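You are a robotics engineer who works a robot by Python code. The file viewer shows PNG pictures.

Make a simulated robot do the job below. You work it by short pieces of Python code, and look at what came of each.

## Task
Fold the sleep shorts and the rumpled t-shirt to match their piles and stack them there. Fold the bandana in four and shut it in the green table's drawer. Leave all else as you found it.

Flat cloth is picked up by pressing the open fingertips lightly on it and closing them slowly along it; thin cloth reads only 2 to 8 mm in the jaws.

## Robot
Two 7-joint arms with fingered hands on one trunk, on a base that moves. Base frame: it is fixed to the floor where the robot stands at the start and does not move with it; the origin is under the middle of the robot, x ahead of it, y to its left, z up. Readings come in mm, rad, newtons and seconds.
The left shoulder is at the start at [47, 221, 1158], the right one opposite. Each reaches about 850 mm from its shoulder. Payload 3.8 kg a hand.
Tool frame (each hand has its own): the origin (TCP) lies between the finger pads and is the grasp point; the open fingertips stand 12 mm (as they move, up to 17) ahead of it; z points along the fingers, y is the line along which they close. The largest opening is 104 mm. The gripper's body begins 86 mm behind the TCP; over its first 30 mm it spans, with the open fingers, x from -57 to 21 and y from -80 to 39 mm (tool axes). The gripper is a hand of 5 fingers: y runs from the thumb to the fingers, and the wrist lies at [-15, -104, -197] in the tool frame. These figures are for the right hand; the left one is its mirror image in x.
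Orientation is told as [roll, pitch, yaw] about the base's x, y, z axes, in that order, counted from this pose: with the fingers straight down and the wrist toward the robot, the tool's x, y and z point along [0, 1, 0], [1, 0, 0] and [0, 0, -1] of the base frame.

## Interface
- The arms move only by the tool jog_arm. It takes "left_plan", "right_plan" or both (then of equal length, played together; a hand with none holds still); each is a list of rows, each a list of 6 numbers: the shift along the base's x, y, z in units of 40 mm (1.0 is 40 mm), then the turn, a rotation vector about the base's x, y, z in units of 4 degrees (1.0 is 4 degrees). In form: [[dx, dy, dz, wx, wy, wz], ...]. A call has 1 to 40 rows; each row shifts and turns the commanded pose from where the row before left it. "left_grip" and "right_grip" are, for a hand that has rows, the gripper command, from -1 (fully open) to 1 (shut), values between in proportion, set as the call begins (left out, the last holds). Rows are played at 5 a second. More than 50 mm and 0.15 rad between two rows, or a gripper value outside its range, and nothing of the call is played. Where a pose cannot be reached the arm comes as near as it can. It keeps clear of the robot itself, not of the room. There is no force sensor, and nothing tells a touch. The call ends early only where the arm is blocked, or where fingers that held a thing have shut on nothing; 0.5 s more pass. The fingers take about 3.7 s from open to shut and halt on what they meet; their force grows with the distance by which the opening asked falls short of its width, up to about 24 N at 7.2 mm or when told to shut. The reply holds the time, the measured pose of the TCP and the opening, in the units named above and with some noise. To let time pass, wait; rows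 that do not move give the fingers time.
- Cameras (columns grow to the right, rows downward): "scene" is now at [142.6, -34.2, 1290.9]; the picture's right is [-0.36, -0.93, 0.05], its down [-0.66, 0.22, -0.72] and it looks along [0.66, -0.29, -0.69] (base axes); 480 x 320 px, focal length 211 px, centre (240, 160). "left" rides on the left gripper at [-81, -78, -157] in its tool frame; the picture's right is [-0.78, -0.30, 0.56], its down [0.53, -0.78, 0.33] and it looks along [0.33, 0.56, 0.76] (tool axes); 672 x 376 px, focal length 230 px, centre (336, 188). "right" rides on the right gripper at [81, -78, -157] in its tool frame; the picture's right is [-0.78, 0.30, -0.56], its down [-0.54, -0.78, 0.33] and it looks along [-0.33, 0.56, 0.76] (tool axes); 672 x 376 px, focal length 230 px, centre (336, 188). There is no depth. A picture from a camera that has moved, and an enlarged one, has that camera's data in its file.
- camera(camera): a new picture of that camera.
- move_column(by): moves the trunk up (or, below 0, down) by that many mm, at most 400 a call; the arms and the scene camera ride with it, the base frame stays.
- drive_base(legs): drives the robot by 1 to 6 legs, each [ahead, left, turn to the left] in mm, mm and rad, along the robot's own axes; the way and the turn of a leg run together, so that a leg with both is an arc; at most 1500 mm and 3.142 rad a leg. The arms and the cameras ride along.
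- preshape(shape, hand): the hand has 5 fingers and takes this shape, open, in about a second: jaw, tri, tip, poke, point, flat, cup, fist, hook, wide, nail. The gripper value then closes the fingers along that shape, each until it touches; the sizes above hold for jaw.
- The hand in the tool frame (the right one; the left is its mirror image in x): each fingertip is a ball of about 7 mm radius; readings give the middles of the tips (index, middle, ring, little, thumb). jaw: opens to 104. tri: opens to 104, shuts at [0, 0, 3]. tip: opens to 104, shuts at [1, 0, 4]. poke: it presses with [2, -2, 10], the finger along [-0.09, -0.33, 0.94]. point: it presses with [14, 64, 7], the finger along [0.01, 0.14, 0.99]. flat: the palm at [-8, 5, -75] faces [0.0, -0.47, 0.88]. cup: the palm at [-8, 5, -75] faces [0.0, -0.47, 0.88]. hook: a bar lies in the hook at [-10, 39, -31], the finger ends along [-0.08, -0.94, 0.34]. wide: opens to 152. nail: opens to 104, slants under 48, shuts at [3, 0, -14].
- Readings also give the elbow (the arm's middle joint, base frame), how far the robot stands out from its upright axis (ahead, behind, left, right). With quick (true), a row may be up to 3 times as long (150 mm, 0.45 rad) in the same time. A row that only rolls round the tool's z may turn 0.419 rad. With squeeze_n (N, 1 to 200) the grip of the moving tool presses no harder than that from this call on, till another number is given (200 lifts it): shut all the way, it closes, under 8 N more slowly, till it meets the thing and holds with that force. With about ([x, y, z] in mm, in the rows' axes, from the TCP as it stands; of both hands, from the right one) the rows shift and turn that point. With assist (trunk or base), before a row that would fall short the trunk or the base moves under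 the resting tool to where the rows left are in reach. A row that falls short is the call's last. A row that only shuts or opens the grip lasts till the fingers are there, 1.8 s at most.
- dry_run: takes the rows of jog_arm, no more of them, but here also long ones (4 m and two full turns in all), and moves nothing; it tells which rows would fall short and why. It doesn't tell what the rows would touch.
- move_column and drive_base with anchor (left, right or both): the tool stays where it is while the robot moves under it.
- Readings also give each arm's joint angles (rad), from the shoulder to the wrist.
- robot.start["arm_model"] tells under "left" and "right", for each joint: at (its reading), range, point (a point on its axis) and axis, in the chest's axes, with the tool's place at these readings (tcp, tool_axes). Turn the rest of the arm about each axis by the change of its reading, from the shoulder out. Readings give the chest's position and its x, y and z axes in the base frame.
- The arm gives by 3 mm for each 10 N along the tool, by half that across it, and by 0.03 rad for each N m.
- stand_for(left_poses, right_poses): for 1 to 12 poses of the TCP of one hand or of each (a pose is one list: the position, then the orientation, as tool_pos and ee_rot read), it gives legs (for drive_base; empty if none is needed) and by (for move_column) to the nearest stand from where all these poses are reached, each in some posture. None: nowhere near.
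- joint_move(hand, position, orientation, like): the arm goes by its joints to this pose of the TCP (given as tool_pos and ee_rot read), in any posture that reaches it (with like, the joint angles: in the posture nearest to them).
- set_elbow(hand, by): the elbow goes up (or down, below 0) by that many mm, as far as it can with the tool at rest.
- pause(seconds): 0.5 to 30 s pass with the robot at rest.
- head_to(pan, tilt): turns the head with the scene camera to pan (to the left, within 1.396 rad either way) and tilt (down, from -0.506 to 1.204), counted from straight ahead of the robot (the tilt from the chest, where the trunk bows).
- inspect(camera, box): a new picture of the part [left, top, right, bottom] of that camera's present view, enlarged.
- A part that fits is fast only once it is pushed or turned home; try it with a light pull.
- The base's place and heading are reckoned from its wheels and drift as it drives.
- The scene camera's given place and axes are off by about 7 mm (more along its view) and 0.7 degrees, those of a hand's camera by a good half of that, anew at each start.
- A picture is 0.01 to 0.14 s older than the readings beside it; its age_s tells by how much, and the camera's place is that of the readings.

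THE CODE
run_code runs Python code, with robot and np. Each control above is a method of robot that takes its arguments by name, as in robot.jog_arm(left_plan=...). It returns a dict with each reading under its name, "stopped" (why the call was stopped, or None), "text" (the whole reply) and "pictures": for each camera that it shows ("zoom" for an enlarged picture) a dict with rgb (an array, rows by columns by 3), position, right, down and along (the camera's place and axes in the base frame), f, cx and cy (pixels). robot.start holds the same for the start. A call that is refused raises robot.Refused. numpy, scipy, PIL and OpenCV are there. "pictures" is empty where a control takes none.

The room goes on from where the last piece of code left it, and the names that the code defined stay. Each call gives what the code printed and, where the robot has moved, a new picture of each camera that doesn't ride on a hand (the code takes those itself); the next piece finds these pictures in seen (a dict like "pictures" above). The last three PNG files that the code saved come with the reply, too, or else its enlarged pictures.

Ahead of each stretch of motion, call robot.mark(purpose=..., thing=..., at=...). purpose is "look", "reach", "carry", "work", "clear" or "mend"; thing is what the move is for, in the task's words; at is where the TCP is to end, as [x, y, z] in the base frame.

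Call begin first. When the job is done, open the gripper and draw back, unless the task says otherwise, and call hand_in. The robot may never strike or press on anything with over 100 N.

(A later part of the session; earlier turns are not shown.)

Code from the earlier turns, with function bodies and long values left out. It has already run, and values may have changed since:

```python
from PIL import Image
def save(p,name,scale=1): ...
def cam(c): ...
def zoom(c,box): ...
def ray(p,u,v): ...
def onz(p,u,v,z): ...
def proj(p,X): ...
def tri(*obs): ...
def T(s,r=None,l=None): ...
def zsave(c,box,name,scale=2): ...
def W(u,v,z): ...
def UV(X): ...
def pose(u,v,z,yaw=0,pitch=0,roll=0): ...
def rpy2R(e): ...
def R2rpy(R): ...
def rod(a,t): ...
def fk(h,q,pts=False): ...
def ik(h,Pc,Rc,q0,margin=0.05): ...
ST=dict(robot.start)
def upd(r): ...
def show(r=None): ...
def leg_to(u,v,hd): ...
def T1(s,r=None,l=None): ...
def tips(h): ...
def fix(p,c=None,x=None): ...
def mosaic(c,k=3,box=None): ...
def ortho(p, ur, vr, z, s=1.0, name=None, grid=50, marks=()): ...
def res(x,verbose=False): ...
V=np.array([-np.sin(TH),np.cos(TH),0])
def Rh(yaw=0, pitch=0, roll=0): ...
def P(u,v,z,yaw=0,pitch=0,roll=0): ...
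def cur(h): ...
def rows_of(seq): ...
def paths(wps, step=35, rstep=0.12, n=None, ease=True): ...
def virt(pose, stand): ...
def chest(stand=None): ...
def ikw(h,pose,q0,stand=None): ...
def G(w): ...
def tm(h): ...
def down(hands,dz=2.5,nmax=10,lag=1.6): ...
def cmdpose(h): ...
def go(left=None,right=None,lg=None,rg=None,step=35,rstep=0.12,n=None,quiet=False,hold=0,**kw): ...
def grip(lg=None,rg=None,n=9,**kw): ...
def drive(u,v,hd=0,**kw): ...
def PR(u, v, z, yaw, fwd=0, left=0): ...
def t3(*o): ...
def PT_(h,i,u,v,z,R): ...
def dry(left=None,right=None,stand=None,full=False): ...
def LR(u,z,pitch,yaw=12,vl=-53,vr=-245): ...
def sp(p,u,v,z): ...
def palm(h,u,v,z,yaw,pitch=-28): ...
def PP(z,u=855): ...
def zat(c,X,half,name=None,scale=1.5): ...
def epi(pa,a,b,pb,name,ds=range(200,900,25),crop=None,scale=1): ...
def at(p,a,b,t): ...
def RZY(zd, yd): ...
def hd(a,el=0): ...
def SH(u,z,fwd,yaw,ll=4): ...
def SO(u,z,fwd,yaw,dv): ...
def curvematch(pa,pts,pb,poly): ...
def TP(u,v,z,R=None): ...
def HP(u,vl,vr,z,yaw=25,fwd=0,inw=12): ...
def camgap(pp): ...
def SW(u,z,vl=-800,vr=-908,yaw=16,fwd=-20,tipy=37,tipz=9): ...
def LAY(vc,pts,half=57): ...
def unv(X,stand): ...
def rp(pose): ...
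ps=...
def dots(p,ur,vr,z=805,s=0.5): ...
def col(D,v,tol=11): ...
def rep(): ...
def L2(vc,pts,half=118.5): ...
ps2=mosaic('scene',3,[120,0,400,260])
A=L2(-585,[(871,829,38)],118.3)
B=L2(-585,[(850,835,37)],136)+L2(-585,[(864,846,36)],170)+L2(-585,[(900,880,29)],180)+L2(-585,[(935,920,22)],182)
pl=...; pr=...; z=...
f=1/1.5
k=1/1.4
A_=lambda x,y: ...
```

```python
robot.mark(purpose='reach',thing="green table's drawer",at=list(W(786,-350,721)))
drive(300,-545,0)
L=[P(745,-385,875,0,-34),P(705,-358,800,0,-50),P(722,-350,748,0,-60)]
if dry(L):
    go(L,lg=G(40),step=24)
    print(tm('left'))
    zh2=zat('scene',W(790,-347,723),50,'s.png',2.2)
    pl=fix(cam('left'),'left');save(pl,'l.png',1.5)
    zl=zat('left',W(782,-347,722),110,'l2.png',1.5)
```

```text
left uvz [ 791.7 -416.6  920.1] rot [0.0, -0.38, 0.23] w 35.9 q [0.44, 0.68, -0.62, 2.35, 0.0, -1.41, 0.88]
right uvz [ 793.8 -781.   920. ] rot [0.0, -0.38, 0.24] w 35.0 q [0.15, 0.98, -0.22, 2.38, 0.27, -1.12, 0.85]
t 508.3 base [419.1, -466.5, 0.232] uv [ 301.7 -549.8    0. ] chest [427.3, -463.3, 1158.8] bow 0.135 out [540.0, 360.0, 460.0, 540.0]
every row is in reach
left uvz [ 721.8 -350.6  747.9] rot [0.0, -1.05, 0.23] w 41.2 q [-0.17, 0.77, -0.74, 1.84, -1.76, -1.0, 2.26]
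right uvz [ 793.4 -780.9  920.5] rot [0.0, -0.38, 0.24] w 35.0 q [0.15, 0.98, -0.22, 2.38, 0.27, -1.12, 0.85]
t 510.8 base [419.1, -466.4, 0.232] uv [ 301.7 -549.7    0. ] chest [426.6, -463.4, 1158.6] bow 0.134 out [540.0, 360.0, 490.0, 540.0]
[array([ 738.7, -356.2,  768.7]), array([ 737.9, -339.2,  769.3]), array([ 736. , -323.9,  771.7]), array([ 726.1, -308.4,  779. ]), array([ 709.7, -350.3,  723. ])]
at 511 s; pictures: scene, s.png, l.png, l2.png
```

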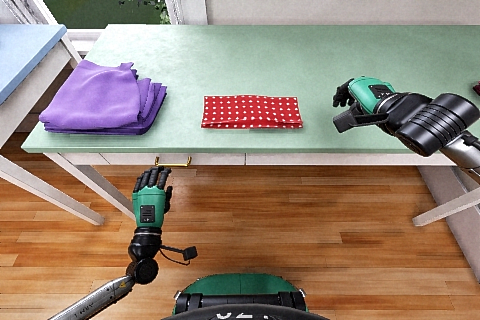

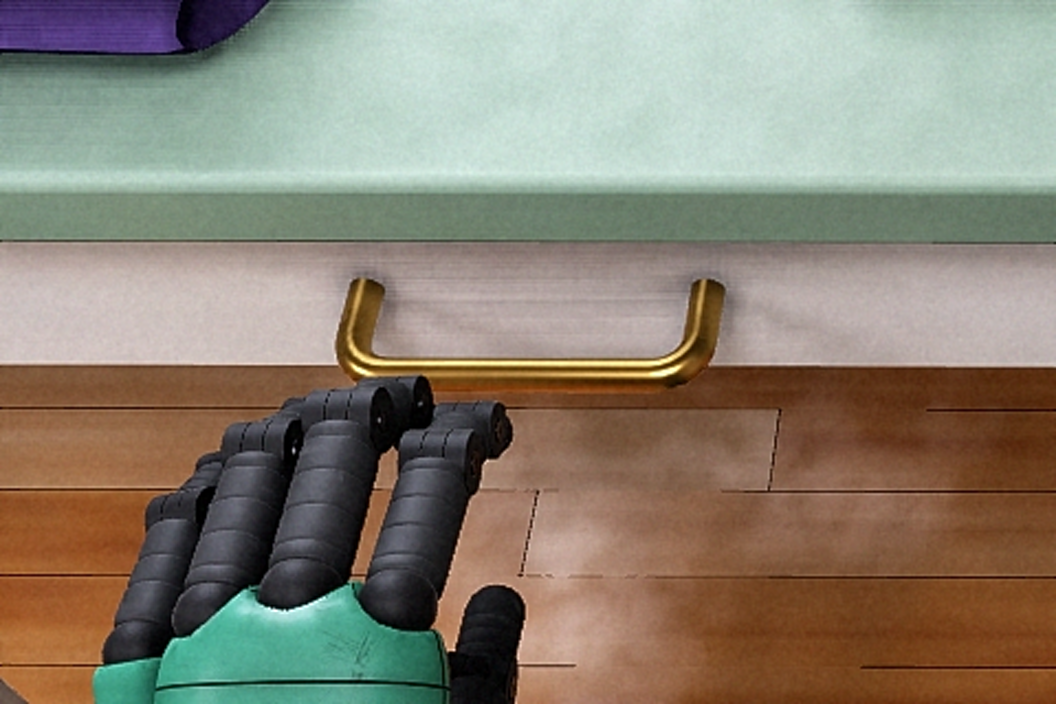

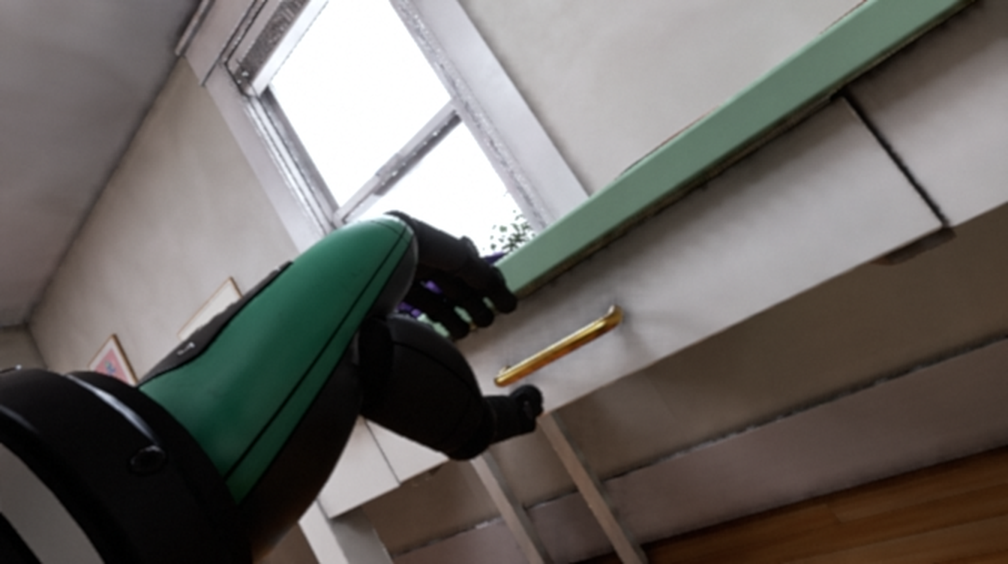

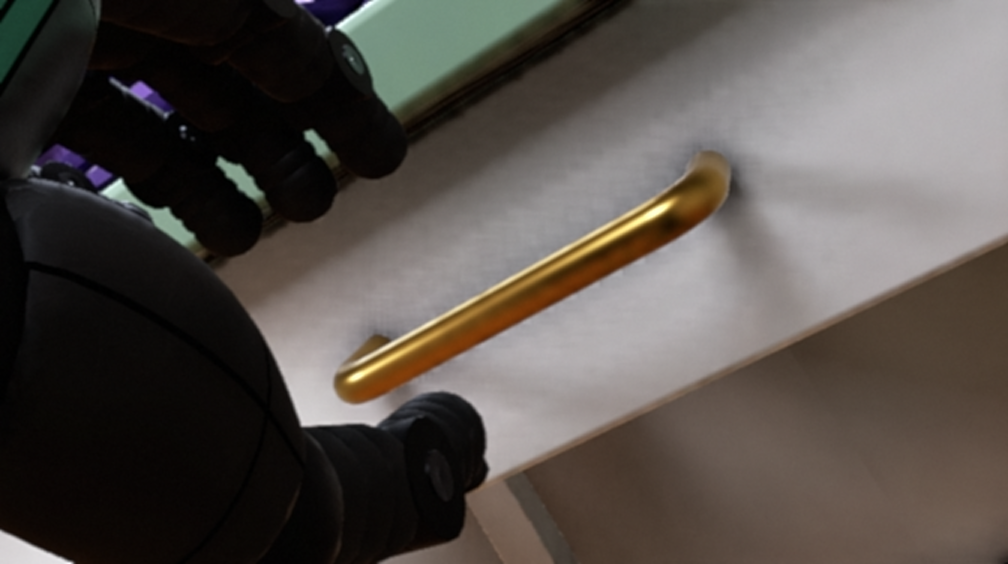

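```python
print('post R',t3((zh2,708,286),(zl,709,172)),'post L',t3((zh2,366,285),(zl,380,352)))
print('bend L',t3((zh2,358,362),(zl,353,384)),'bend R',t3((zh2,690,362),(zl,688,205)))
curvematch(zh2,[(450,373),(520,373),(600,373)],zl,[(380,374),(450,335),(520,298),(600,256),(660,222)])
print('top edge/underside');curvematch(zh2,[(600,241),(800,242)],zl,[(408,128),(500,72),(610,0)])
```

```text
post R (array([ 817.3, -394.8,  715.9]), array([1. , 1.2])) post L (array([ 818.1, -292.5,  716.9]), array([1.2, 1.2]))
bend L (array([ 790.6, -295.5,  717.1]), array([2.2, 2.4])) bend R (array([ 790.7, -391.4,  715.5]), array([3. , 3.9]))
[ 787.1 -323.3  716.7] [0.1 0.1]
[ 787.  -343.5  716.4] [0.2 0.2]
[ 787.  -366.7  715.9] [0.  0.1]
top edge/underside
[ 800.  -376.2  763.8] [0. 0.]
[ 800.2 -415.4  761.6] [56.5 69.3]
at 511 s; pictures: none, as the robot has not moved
```

```python
def HB(u,pit,d=5,v=-356,z=716.3):
    a=np.radians(-pit);return P(u+d*np.sin(a),v,z-d*np.cos(a),0,pit)
L=[HB(787,-74,-42),HB(787,-77,-15),HB(787,-77,5)]
PULL=[HB(740,-75),HB(640,-68),HB(520,-60)]
if dry(L+PULL):
    go(L,lg=G(30),step=13)
    print(tm('left'))
    zh2=zat('scene',W(790,-347,723),50,'s.png',2.2)
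    zl=zat('left',W(782,-347,722),110,'l2.png',1.5)
```

```text
left hand would fall short: row 6 (row 6: the arm would meet the robot's body; short by 28.0 mm and 0.035 rad; the last pose is in reach with the trunk moved by -50.0 mm; with assist the robot looks for a place from which the rows are in reach)
at 511 s; pictures: scene
```

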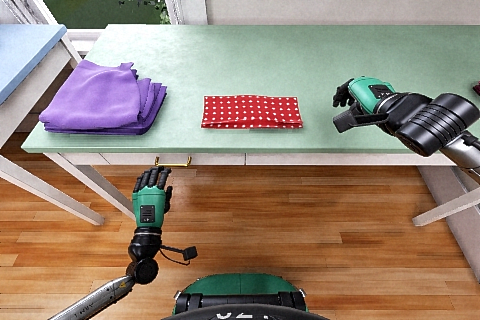

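```python
def HB(u,pit,d=5,v=-355,z=716.3,yaw=-14):
    R=Rh(yaw,pit);return (W(u,v,z)+d*R[:,2],R)
L=[HB(787,-74,-42,yaw=-8),HB(787,-77,-15,yaw=-12),HB(787,-77,5,yaw=-12)]
PULL=[HB(740,-75,yaw=-12),HB(640,-68,yaw=-14),HB(510,-60,yaw=-16)]
if dry(L+PULL):
    go(L,lg=G(30),step=13)
    print(tm('left'))
    zh2=zat('scene',W(790,-347,723),50,'s.png',2.2)
    zl=zat('left',W(782,-347,722),110,'l2.png',1.5)
```

```text
every row is in reach
left uvz [ 791.5 -356.   715.4] rot [0.01, -1.35, 0.01] w 29.0 q [0.22, 0.58, -0.94, 1.18, -2.2, -1.22, 2.84]
right uvz [ 793.4 -780.9  920.5] rot [0.0, -0.38, 0.24] w 35.0 q [0.15, 0.98, -0.22, 2.38, 0.27, -1.12, 0.85]
t 512.9 base [419.1, -466.4, 0.232] uv [ 301.7 -549.7    0. ] chest [426.6, -463.4, 1158.6] bow 0.134 out [540.0, 360.0, 440.0, 540.0]
[array([ 798.7, -363.7,  735.7]), array([ 802.2, -347.4,  735.9]), array([ 801.8, -330.2,  738.7]), array([ 794.6, -313. ,  743.3]), array([ 789.7, -355. ,  693.1])]
at 513 s; pictures: scene, s.png, l2.png
```

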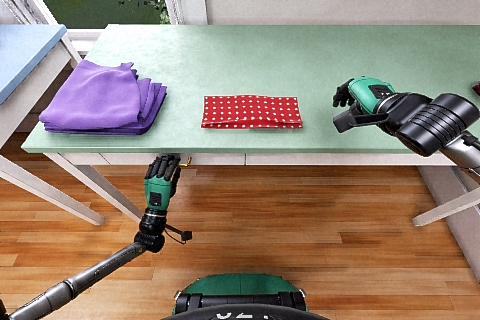

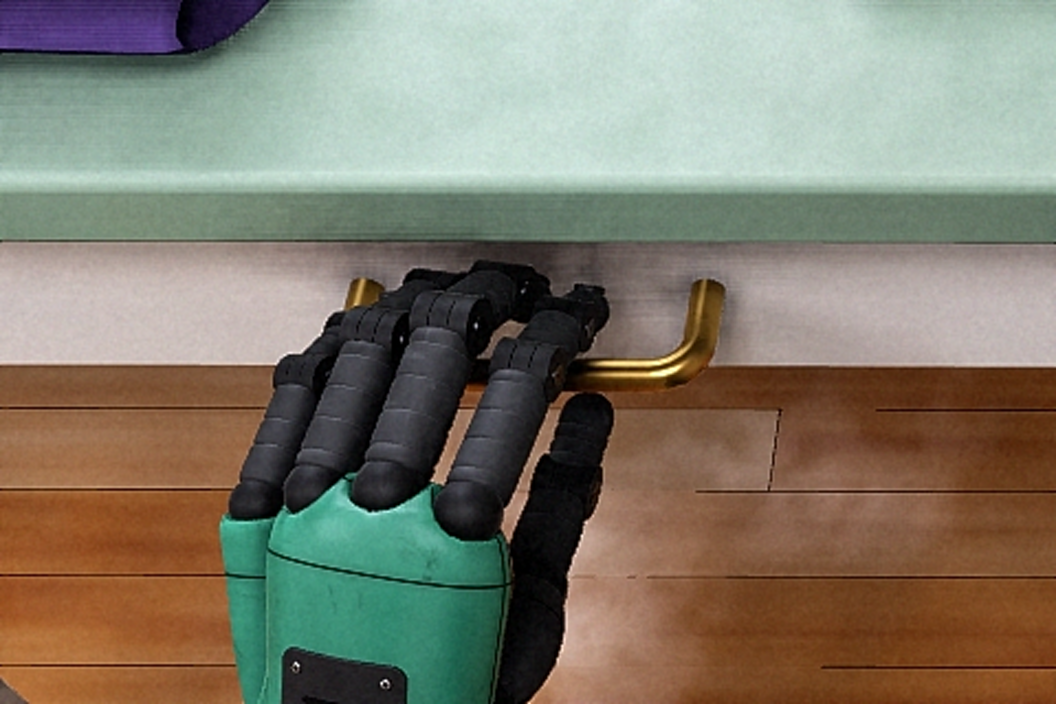

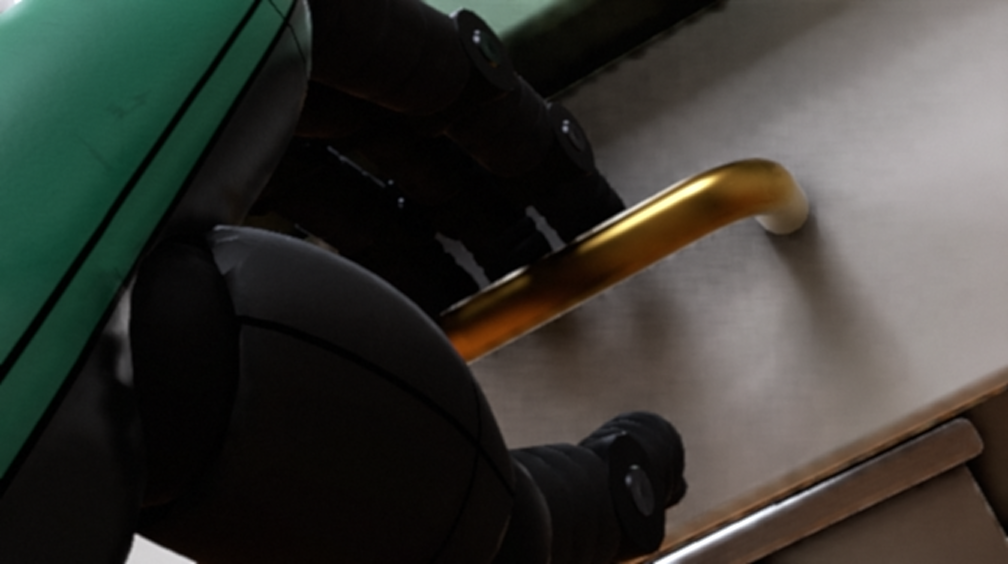

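```python
grip(lg=1,n=6)
print(tm('left'))
robot.mark(purpose='work',thing="green table's drawer",at=list(PULL[-1][0]))
go([HB(775,-77,yaw=-12)],n=3,quiet=True);print(UV(cur('left')[0]),ST['left_grip_width'])
if abs(UV(cur('left')[0])[0]-779.8)<9:
    go([HB(730,-75,yaw=-12)],step=10)
print(tm('left'))
zh2=zat('scene',W(760,-347,723),70,'s.png',2.2)
save(cam('left'),'l.png',1.5)
```

```text
widths 1.8 35.0
[array([ 799. , -363. ,  723.7]), array([ 798.9, -345.2,  715.1]), array([ 800.7, -329.7,  717.3]), array([ 795.3, -312.7,  729.1]), array([ 794.5, -356.7,  716.7])]
left off by [ 3.9  0.4 -0.5]
[ 783.7 -355.6  714.7] 1.8
left off by [ 4.1  0.8 -0.4]
left uvz [ 738.8 -355.2  714.6] rot [0.03, -1.31, -0.01] w 0.9 q [0.09, 0.69, -0.94, 1.35, -2.17, -1.24, 2.76]
right uvz [ 794.4 -780.9  919.8] rot [0.0, -0.38, 0.24] w 35.0 q [0.15, 0.98, -0.22, 2.38, 0.27, -1.12, 0.85]
t 518.2 base [419.1, -466.4, 0.232] uv [ 301.7 -549.7    0. ] chest [428.0, -463.0, 1158.6] bow 0.136 out [540.0, 360.0, 460.0, 540.0]
[array([ 743.2, -362.3,  723.4]), array([ 742.9, -345.8,  715.8]), array([ 744.9, -329. ,  717.1]), array([ 738.2, -311.6,  730.3]), array([ 738.2, -356.8,  715.5])]
at 518 s; pictures: scene, s.png, l.png
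```

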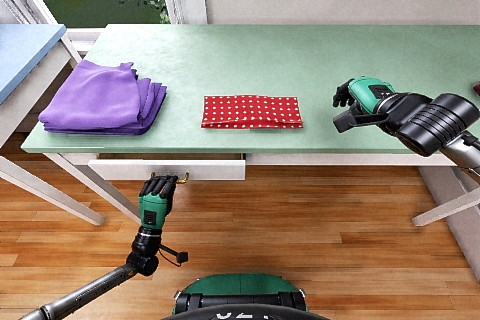

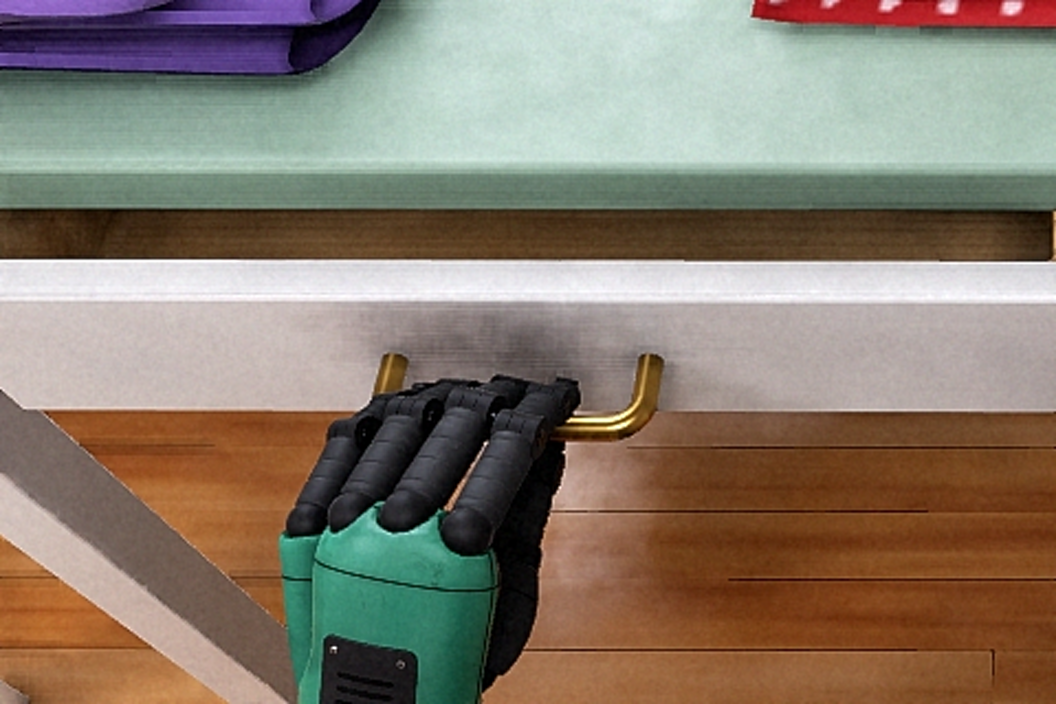

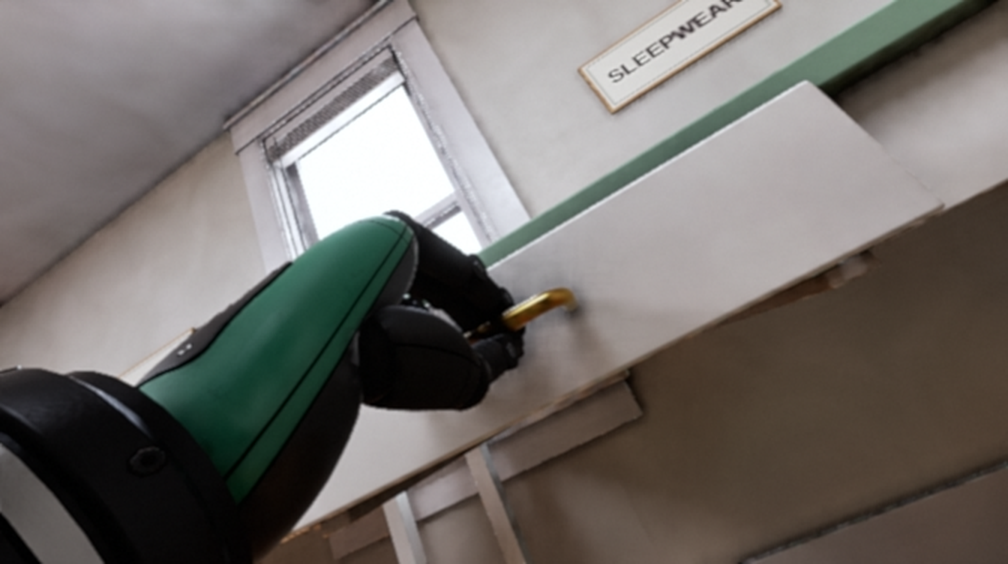

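```python
pl=fix(cam('left'),'left')
def onv(p,x,y,v):
    d=p['along']+p['right']*(x-p['cx'])/p['f']+p['down']*(y-p['cy'])/p['f'];t=(v-p['position']@V)/(d@V);return UV(p['position']+t*d)
print(onv(pl,628/1.5,372/1.5,-550),onv(pl,945/1.5,207/1.5,-565),onv(pl,806/1.5,81/1.5,-565))
go([HB(660,-70,yaw=-13),HB(600,-66,yaw=-14)],step=16)
zh2=zat('scene',W(720,-347,723),110,'s.png',2.2)
zl=zat('left',W(900,-480,660),150,'l.png',1.5)
```

```text
[5388.  -550.   510.6] [ 756.7 -565.   670.9] [ 755.3 -565.   760.5]
left off by [ 4.7  2.2 -1.4]
left uvz [ 609.2 -353.9  712.9] rot [0.0, -1.15, -0.01] w 0.7 q [-0.24, 0.9, -0.95, 1.68, -2.12, -1.28, 2.6]
right uvz [ 794.4 -780.5  919.8] rot [0.0, -0.38, 0.24] w 35.0 q [0.15, 0.98, -0.22, 2.38, 0.27, -1.12, 0.85]
t 520.4 base [419.1, -466.4, 0.232] uv [ 301.7 -549.7    0. ] chest [427.8, -462.7, 1158.5] bow 0.135 out [540.0, 360.0, 510.0, 540.0]
at 520 s; pictures: scene, s.png, l.png
```

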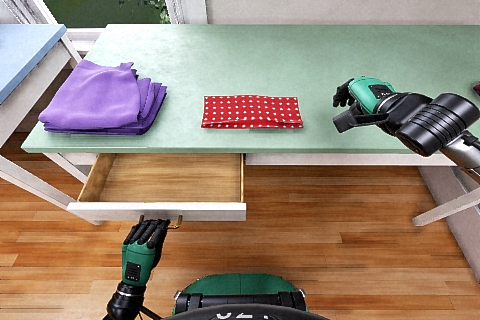

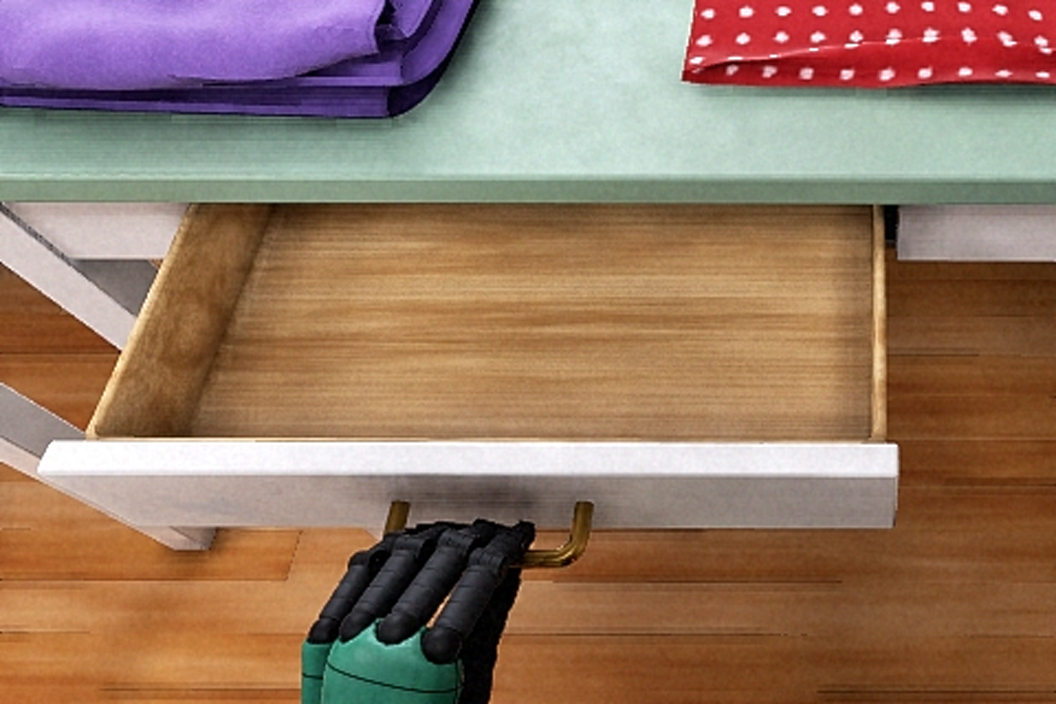

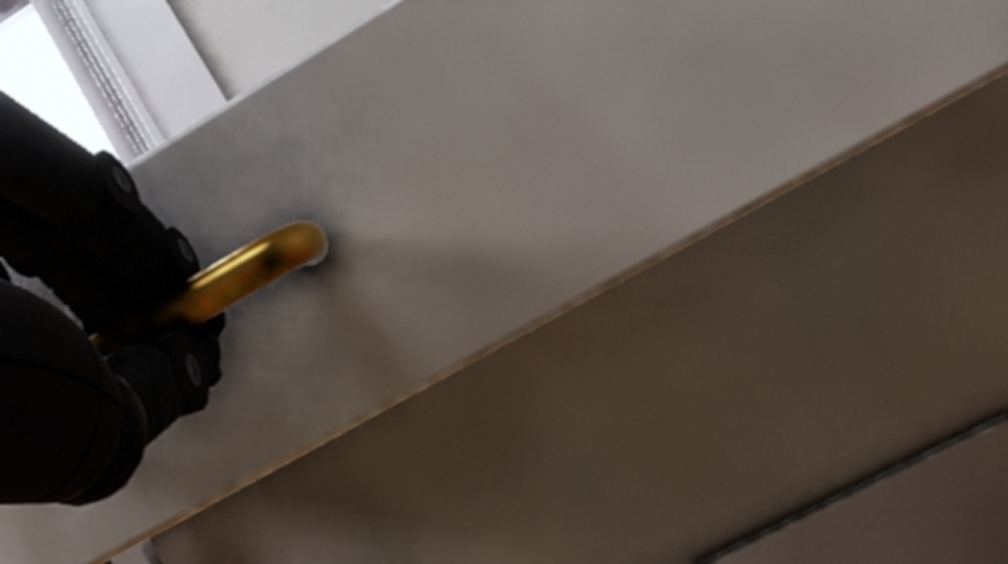

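```python
for u_,pit in((578,-65),(556,-64),(534,-63),(514,-62)):
    k_=HB(u_,pit,v=-352.5,z=715.5,yaw=-15)
    r=go([k_],n=2,quiet=True)
    e=UV(cur('left')[0]-k_[0])
    if r['stopped'] or e[0]>8: print('stop',e);break
show();print(tm('left'))
pd=mosaic('scene',3,[0,60,320,260]);Image.fromarray(pd['rgb'][180:780,0:960]).resize((1344,840)).save('s.png')
```

```text
left off by [ 4.8  0.1 -0.9]
left off by [ 4.4  0.8 -1.3]
left off by [ 4.5  1.4 -1. ]
left off by [ 4.7  0.6 -1.2]
left uvz [ 523. -353.  712.] rot [0.0, -1.08, -0.04] w 0.0 q [-0.39, 0.97, -1.02, 1.75, -2.14, -1.39, 2.54]
right uvz [ 794.3 -780.7  919.9] rot [0.0, -0.38, 0.24] w 35.0 q [0.15, 0.98, -0.22, 2.38, 0.27, -1.12, 0.85]
t 523.9 base [419.2, -466.4, 0.232] uv [ 301.8 -549.7    0. ] chest [427.9, -463.0, 1158.6] bow 0.135 out [540.0, 360.0, 520.0, 540.0]
[array([ 528.6, -358.5,  719.3]), array([ 525.7, -342.6,  709.8]), array([ 527.6, -326. ,  712.4]), array([ 525.2, -308.3,  723. ]), array([ 524.4, -353.3,  712.6])]
at 524 s; pictures: scene, s.png
```

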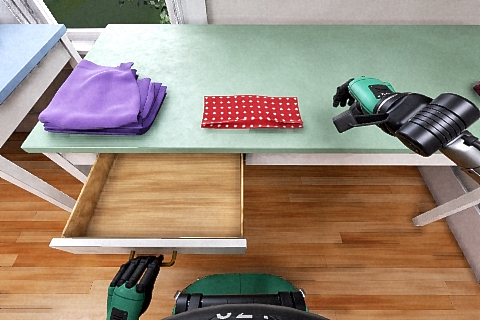

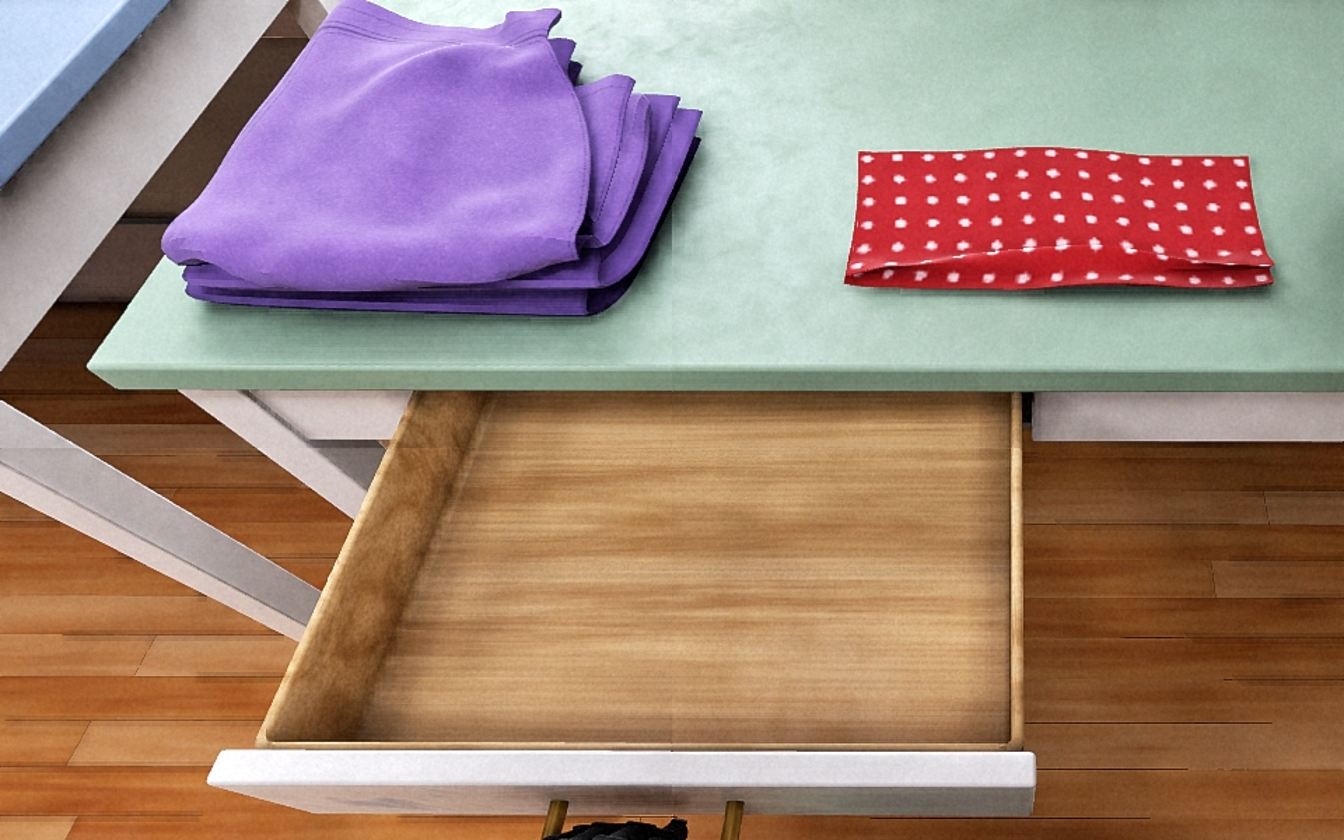

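```python
k=1/1.4
Q=lambda x,y:(x*k,y*k+180)
print('right inner',UV(onz(pd,*Q(1009,738),750)),UV(onz(pd,*Q(1010,400),750)))
print('front panel top corners',UV(onz(pd,*Q(225,751),761)),UV(onz(pd,*Q(1035,753),761)),UV(onz(pd,*Q(207,783),761)))
for v_ in(-138,):
    print('left top',onv(pd,*Q(268,738),v_),onv(pd,*Q(420,393),v_));print('left floor',onv(pd,*Q(357,738),v_),onv(pd,*Q(490,396),v_))
print('table edge',UV(onz(pd,*Q(700,368),801)))
z=zat('scene',W(920,-590,810),70,'s.png',2.4)
ortho(z,(800,1060),(-780,-400),809,0.36,'o.png')
print(dots(z,(880,1010),(-780,-400),809,0.4).round(1).tolist())
```

```text
right inner [ 568.  -549.2  750. ] [ 799.4 -552.9  750. ]
front panel top corners [ 563.7 -120.4  761. ] [ 557.2 -563.3  761. ] [ 547.2 -118.5  761. ]
left top [ 571.2 -138.   757.5] [ 806.7 -138.   755.5]
left floor [ 588.1 -138.   687.9] [ 853.7 -138.   684.5]
table edge [ 792.  -350.3  801. ]
[[989.3, -563.4], [989.0, -586.7], [987.3, -539.4], [986.6, -610.6], [985.3, -469.0], [985.9, -516.1], [985.1, -492.7], [984.2, -446.0], [983.7, -634.8], [979.1, -658.1], [977.4, -682.3], [976.8, -706.3], [976.5, -730.1], [966.4, -587.5], [965.5, -564.2], [964.4, -540.8], [964.5, -610.8], [962.2, -517.7], [961.4, -494.8], [960.8, -448.5], [961.4, -471.6], [961.0, -633.8], [955.7, -657.2], [953.0, -680.7], [952.7, -704.2], [952.4, -728.1], [942.5, -565.7], [942.3, -588.4], [940.7, -542.9], [940.6, -611.8], [938.1, -474.1], [938.2, -497.5], [938.1, -520.1], [938.0, -634.5], [937.0, -450.6], [932.5, -656.9], [929.3, -680.0], [929.2, -726.9], [928.2, -703.2], [917.4, -567.8], [918.2, -590.4], [915.7, -544.5], [917.0, -613.3], [914.4, -475.4], [914.9, -521.8], [914.8, -498.7], [914.5, -636.1], [913.0, -451.4], [909.2, -657.8], [905.6, -680.7], [904.2, -703.8], [904.7, -726.9], [892.5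, -591.0], [891.2, -567.5], [892.1, -614.4], [892.2, -498.4], [891.8, -520.8], [892.0, -544.6], [891.0, -474.6], [888.8, -637.6], [889.6, -450.8], [886.6, -659.0], [883.2, -681.8], [884.4, -541.9], [882.8, -727.9], [882.4, -704.7], [881.9, -519.0]]
at 524 s; pictures: s.png, o.png
```

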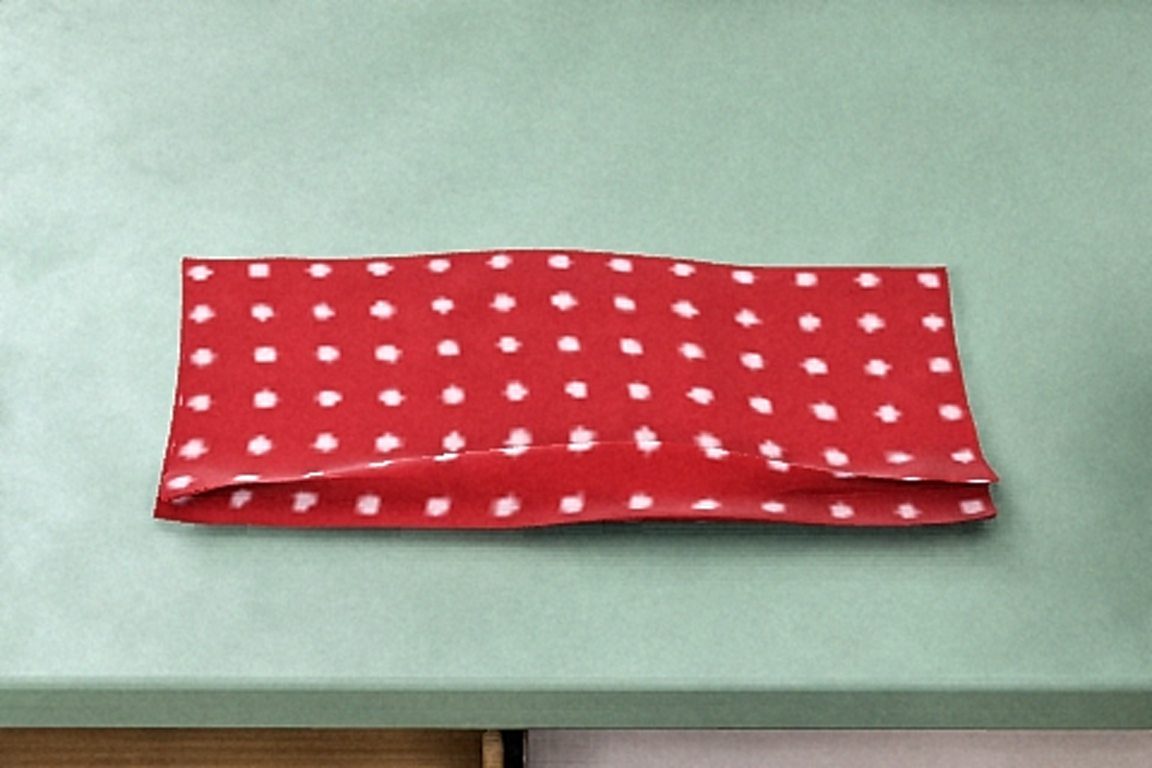

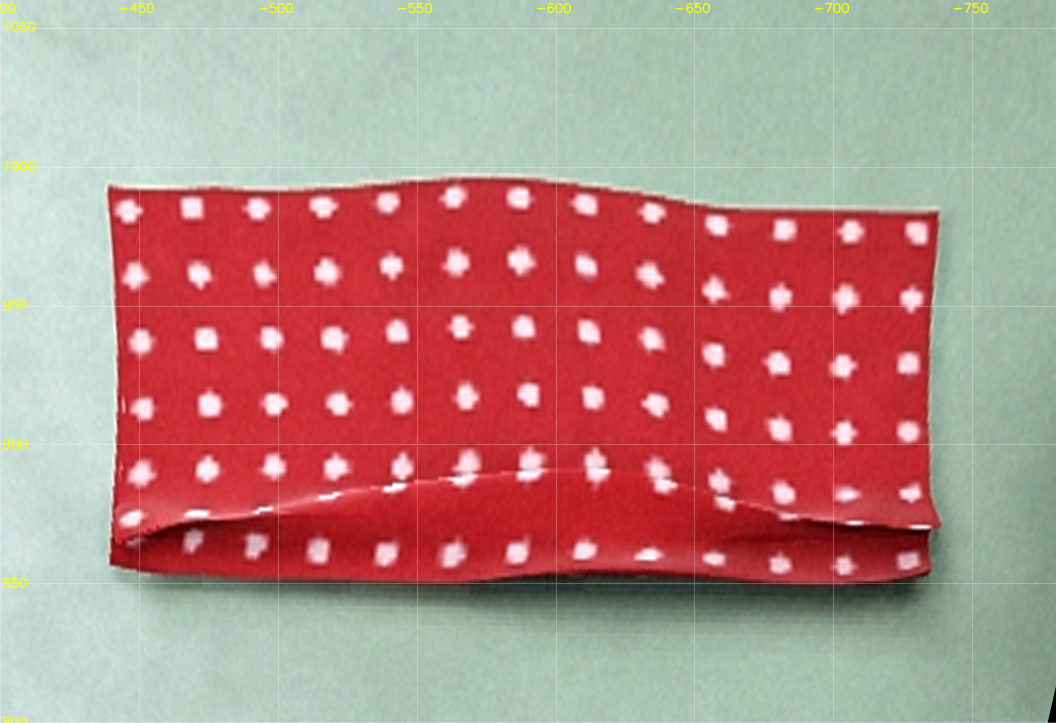

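```python
YW=88.3
AP=[P(850,-690,915,40,-12),P(905,-600,880,80,-3),P(912,-590,842,YW,0.2)]
CAR=[P(912,-590,813,YW,0.2),P(900,-585,960,YW,-8),P(690,-260,900,90,-20),P(672,-195,820,90,-24),P(672,-300,750,90,-26),P(672,-400,708,90,-28),P(672,-425,720,90,-28),P(680,-450,850,80,-20)]
if dry(None,AP+CAR):
    robot.mark(purpose='reach',thing='bandana',at=list(CAR[0][0]))
    go(right=AP,rg=G(54),step=22,rstep=0.14)
    print(tm('right'))
    pr=fix(cam('right'),'right');save(pr,'r.png',1.5)
    ortho(pr,(800,1060),(-780,-400),808,0.4,'o.png',marks=[t[:2] for t in tm('right')])
```

```text
every row is in reach
left uvz [ 522.2 -352.8  712.2] rot [0.0, -1.08, -0.04] w 0.0 q [-0.39, 0.98, -1.02, 1.75, -2.15, -1.39, 2.54]
right uvz [ 911.5 -590.1  842.6] rot [0.01, 0.0, 1.77] w 52.9 q [1.21, 0.21, -0.83, 0.85, 1.39, -1.38, -1.16]
t 527.9 base [419.2, -466.5, 0.232] uv [ 301.8 -549.8    0. ] chest [427.9, -463.2, 1158.6] bow 0.135 out [680.0, 360.0, 520.0, 340.0]
[array([ 906.2, -556. ,  839.1]), array([ 923.2, -556.3,  838.5]), array([ 939.9, -556.8,  841.1]), array([ 954.9, -554.1,  854. ]), array([ 910.3, -624.9,  839.3])]
at 528 s; pictures: scene, r.png, o.png
```

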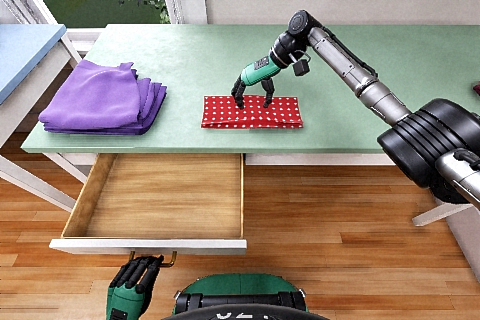

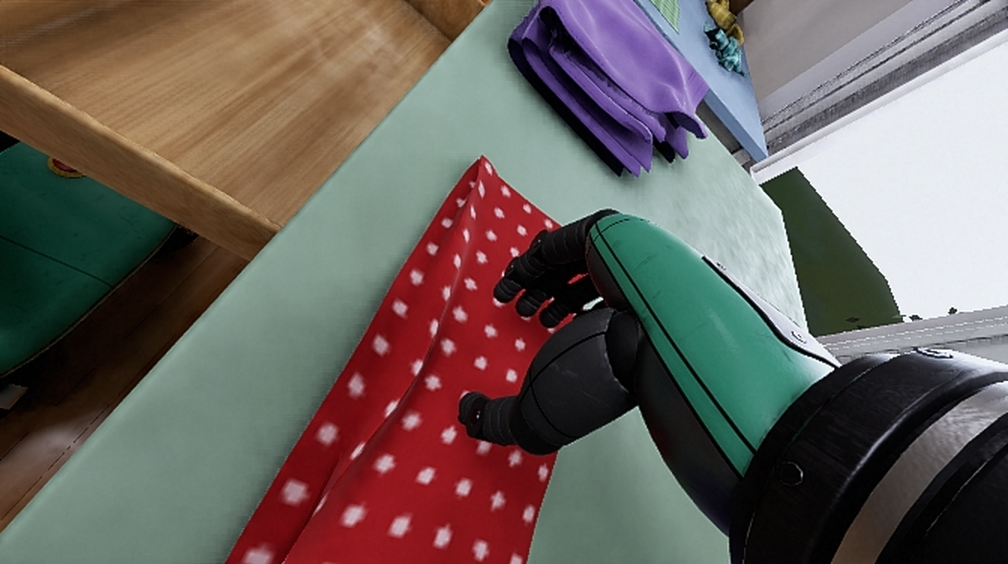

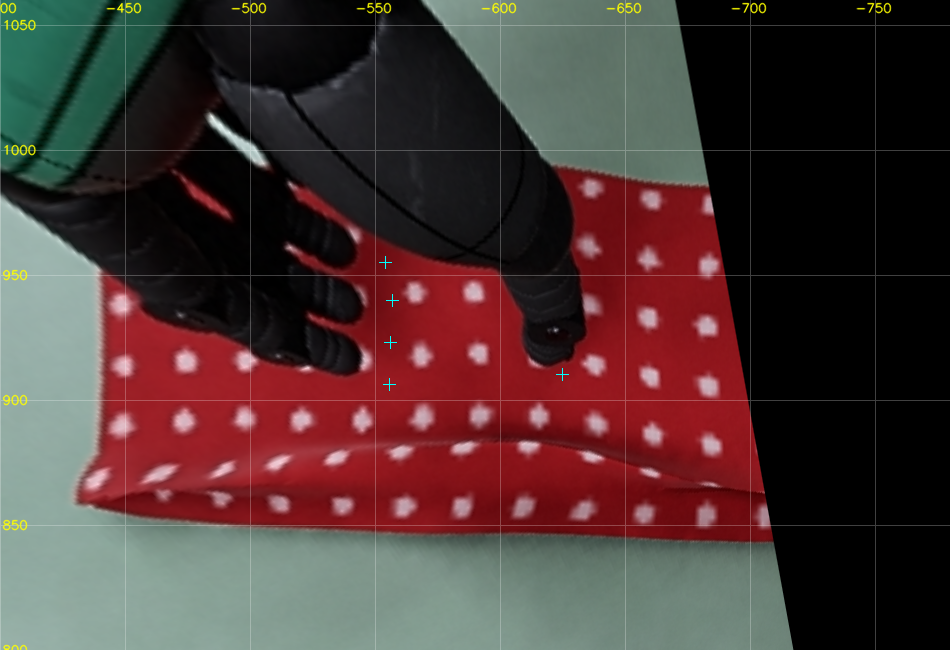

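```python
go(right=[P(914,-591,824,YW,0.2),P(914,-591,813.5,YW,0.2)],step=8,hold=1)
print(tm('right'),ST['right_ee_rot'],ST['right_fingertips'])
z0=zat('scene',W(920,-590,810),70,'s.png',2.4)
```

```text
left uvz [ 522.3 -353.   712.3] rot [0.01, -1.08, -0.04] w 0.0 q [-0.39, 0.98, -1.02, 1.75, -2.15, -1.39, 2.54]
right uvz [ 914.3 -590.9  814.8] rot [0.0, 0.0, 1.77] w 52.9 q [1.2, 0.18, -0.83, 0.76, 1.39, -1.34, -1.23]
t 529.7 base [419.2, -466.5, 0.232] uv [ 301.8 -549.8    0. ] chest [427.8, -463.2, 1158.7] bow 0.135 out [680.0, 360.0, 520.0, 330.0]
[array([ 909. , -556.7,  811.3]), array([ 926. , -557. ,  810.7]), array([ 942.7, -557.6,  813.5]), array([ 957.6, -554.9,  826.4]), array([ 913.1, -625.7,  811.4])] [0.005, 0.0, 1.773] [[6.2, 34.0, 3.5], [-10.8, 34.2, 4.0], [-27.5, 34.1, 1.2], [-42.3, 37.2, -11.8], [0.2, -34.8, 3.4]]
at 530 s; pictures: scene, s.png
```

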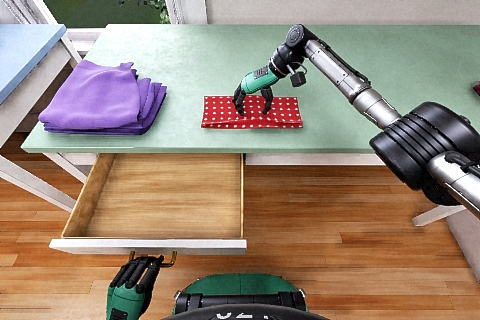

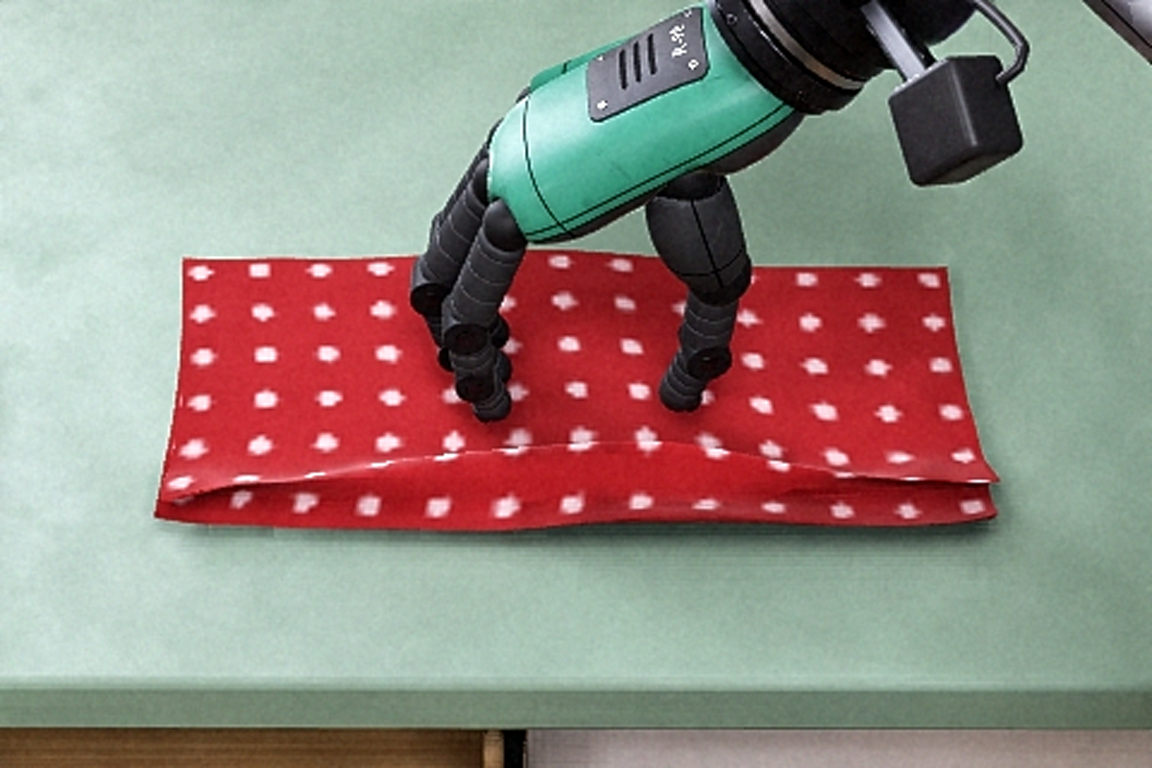

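```python
go(right=[P(914,-591,811.5,YW,0.2)],n=1,hold=1,quiet=True)
print(ST['right_ee_rot'])
go(right=[P(914,-591,811.5,YW,0.2)],rg=G(32),n=1,hold=3,squeeze_n=7)
print(tm('right'),ST['right_ee_rot'],ST['right_fingertips'])
z1=zat('scene',W(920,-590,810),70,'s.png',2.4)
save(cam('right'),'r.png',1.5)
```

```text
right off by [0.1 1.  3.2]
[0.003, -0.005, 1.773]
right off by [-0.2  1.6  2.9]
left uvz [ 522.  -352.6  712.3] rot [0.01, -1.08, -0.04] w 0.0 q [-0.39, 0.98, -1.02, 1.75, -2.15, -1.39, 2.54]
right uvz [ 913.8 -589.4  814.4] rot [0.0, -0.0, 1.77] w 26.7 q [1.2, 0.18, -0.83, 0.75, 1.39, -1.34, -1.23]
t 532.4 base [419.2, -466.4, 0.232] uv [ 301.8 -549.7    0. ] chest [427.4, -463.0, 1158.7] bow 0.135 out [680.0, 360.0, 520.0, 330.0]
[array([ 909. , -571.7,  811.5]), array([ 924.7, -568.8,  811.2]), array([ 941.6, -575. ,  813.5]), array([ 957.5, -572.4,  826.4]), array([ 913.8, -607.7,  812.2])] [0.005, -0.002, 1.773] [[5.3, 17.6, 3.0], [-10.4, 20.9, 3.2], [-27.4, 15.2, 0.8], [-43.2, 18.3, -12.2], [-0.5, -18.3, 2.2]]
at 532 s; pictures: scene, s.png, r.png
```

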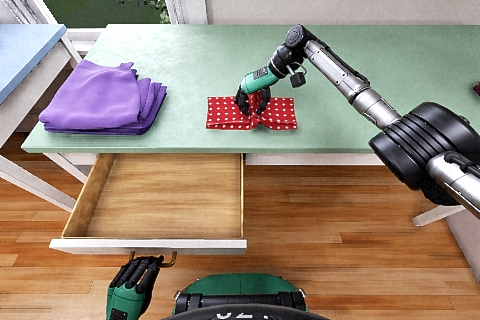

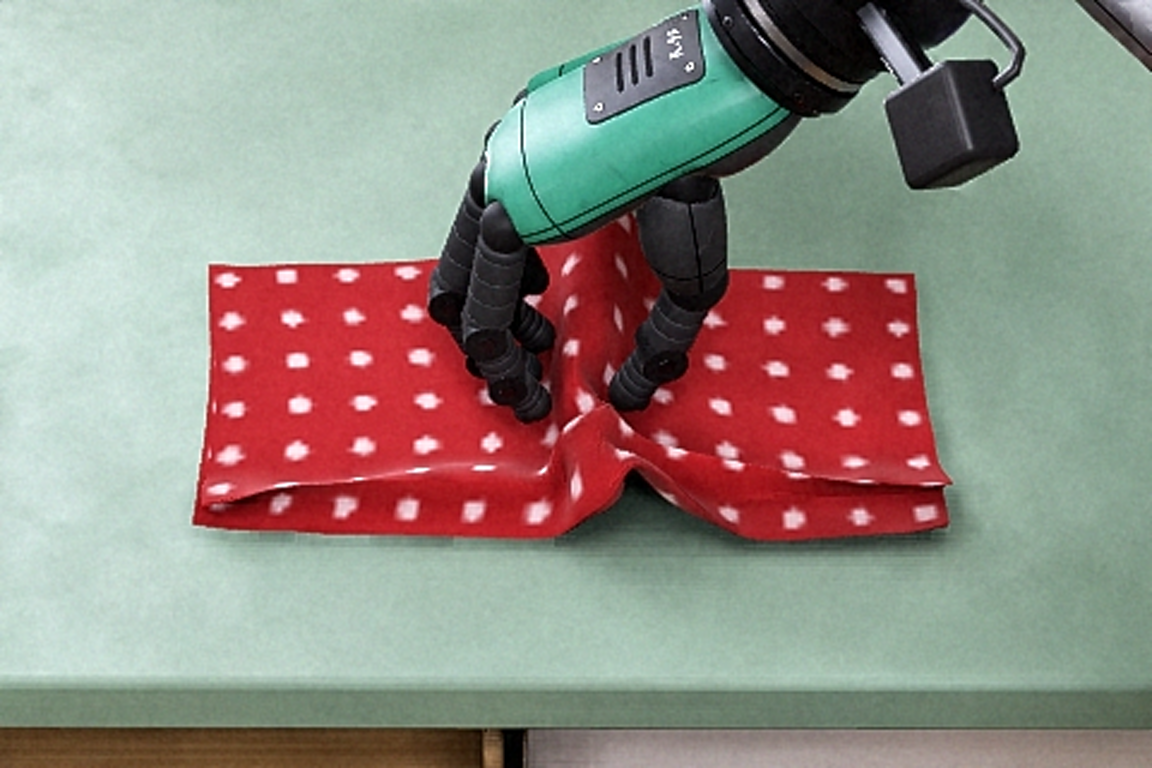

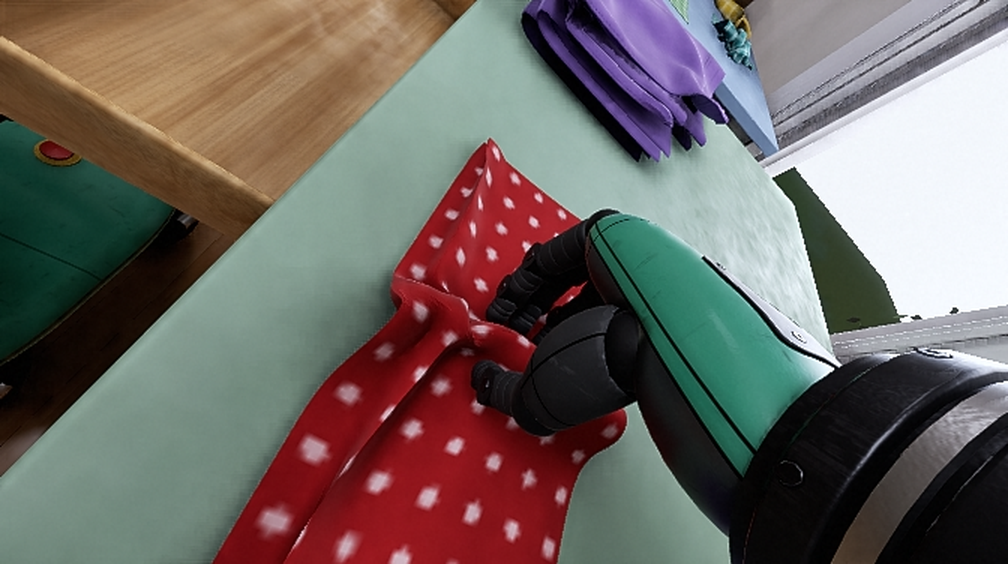

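```python
go(right=[P(914,-591,811.5,YW,0.2)],rg=1,n=1,hold=5,squeeze_n=7,quiet=True)
ft=ST['right_fingertips'];print(ft)
if ft[0][1]-ft[4][1]>11:
    robot.mark(purpose='work',thing='bandana',at=list(W(905,-588,965)))
    go(right=[P(914,-591,850,YW,0),P(912,-590,910,YW,-3),P(905,-588,965,YW,-8)],rg=1,step=14,squeeze_n=15,hold=1)
print(ST['right_fingertips'])
z1=zat('scene',W(910,-590,880),70,'s.png',2.4)
save(cam('right'),'r.png',1.5)
```

```text
right off by [-0.   0.7  2.1]
[[6.3, 8.9, 1.8], [-10.2, 14.7, 3.2], [-26.0, 9.5, 0.5], [-44.0, 11.5, -12.0], [1.4, -9.9, 0.9]]
left uvz [ 521.7 -352.7  712.4] rot [0.01, -1.08, -0.04] w 0.0 q [-0.39, 0.98, -1.02, 1.74, -2.15, -1.39, 2.54]
right uvz [ 904.5 -587.7  965.7] rot [0.0, -0.14, 1.77] w 3.0 q [1.29, 0.29, -0.72, 1.03, 1.51, -1.5, -1.0]
t 537.8 base [419.2, -466.4, 0.232] uv [ 301.8 -549.7    0. ] chest [427.6, -463.0, 1159.3] bow 0.135 out [670.0, 360.0, 520.0, 360.0]
[[5.7, 9.4, 3.8], [-11.8, 7.0, 3.3], [-27.0, 3.1, 1.2], [-42.6, 5.8, -12.2], [0.0, -2.8, 0.4]]
at 538 s; pictures: scene, s.png, r.png
```

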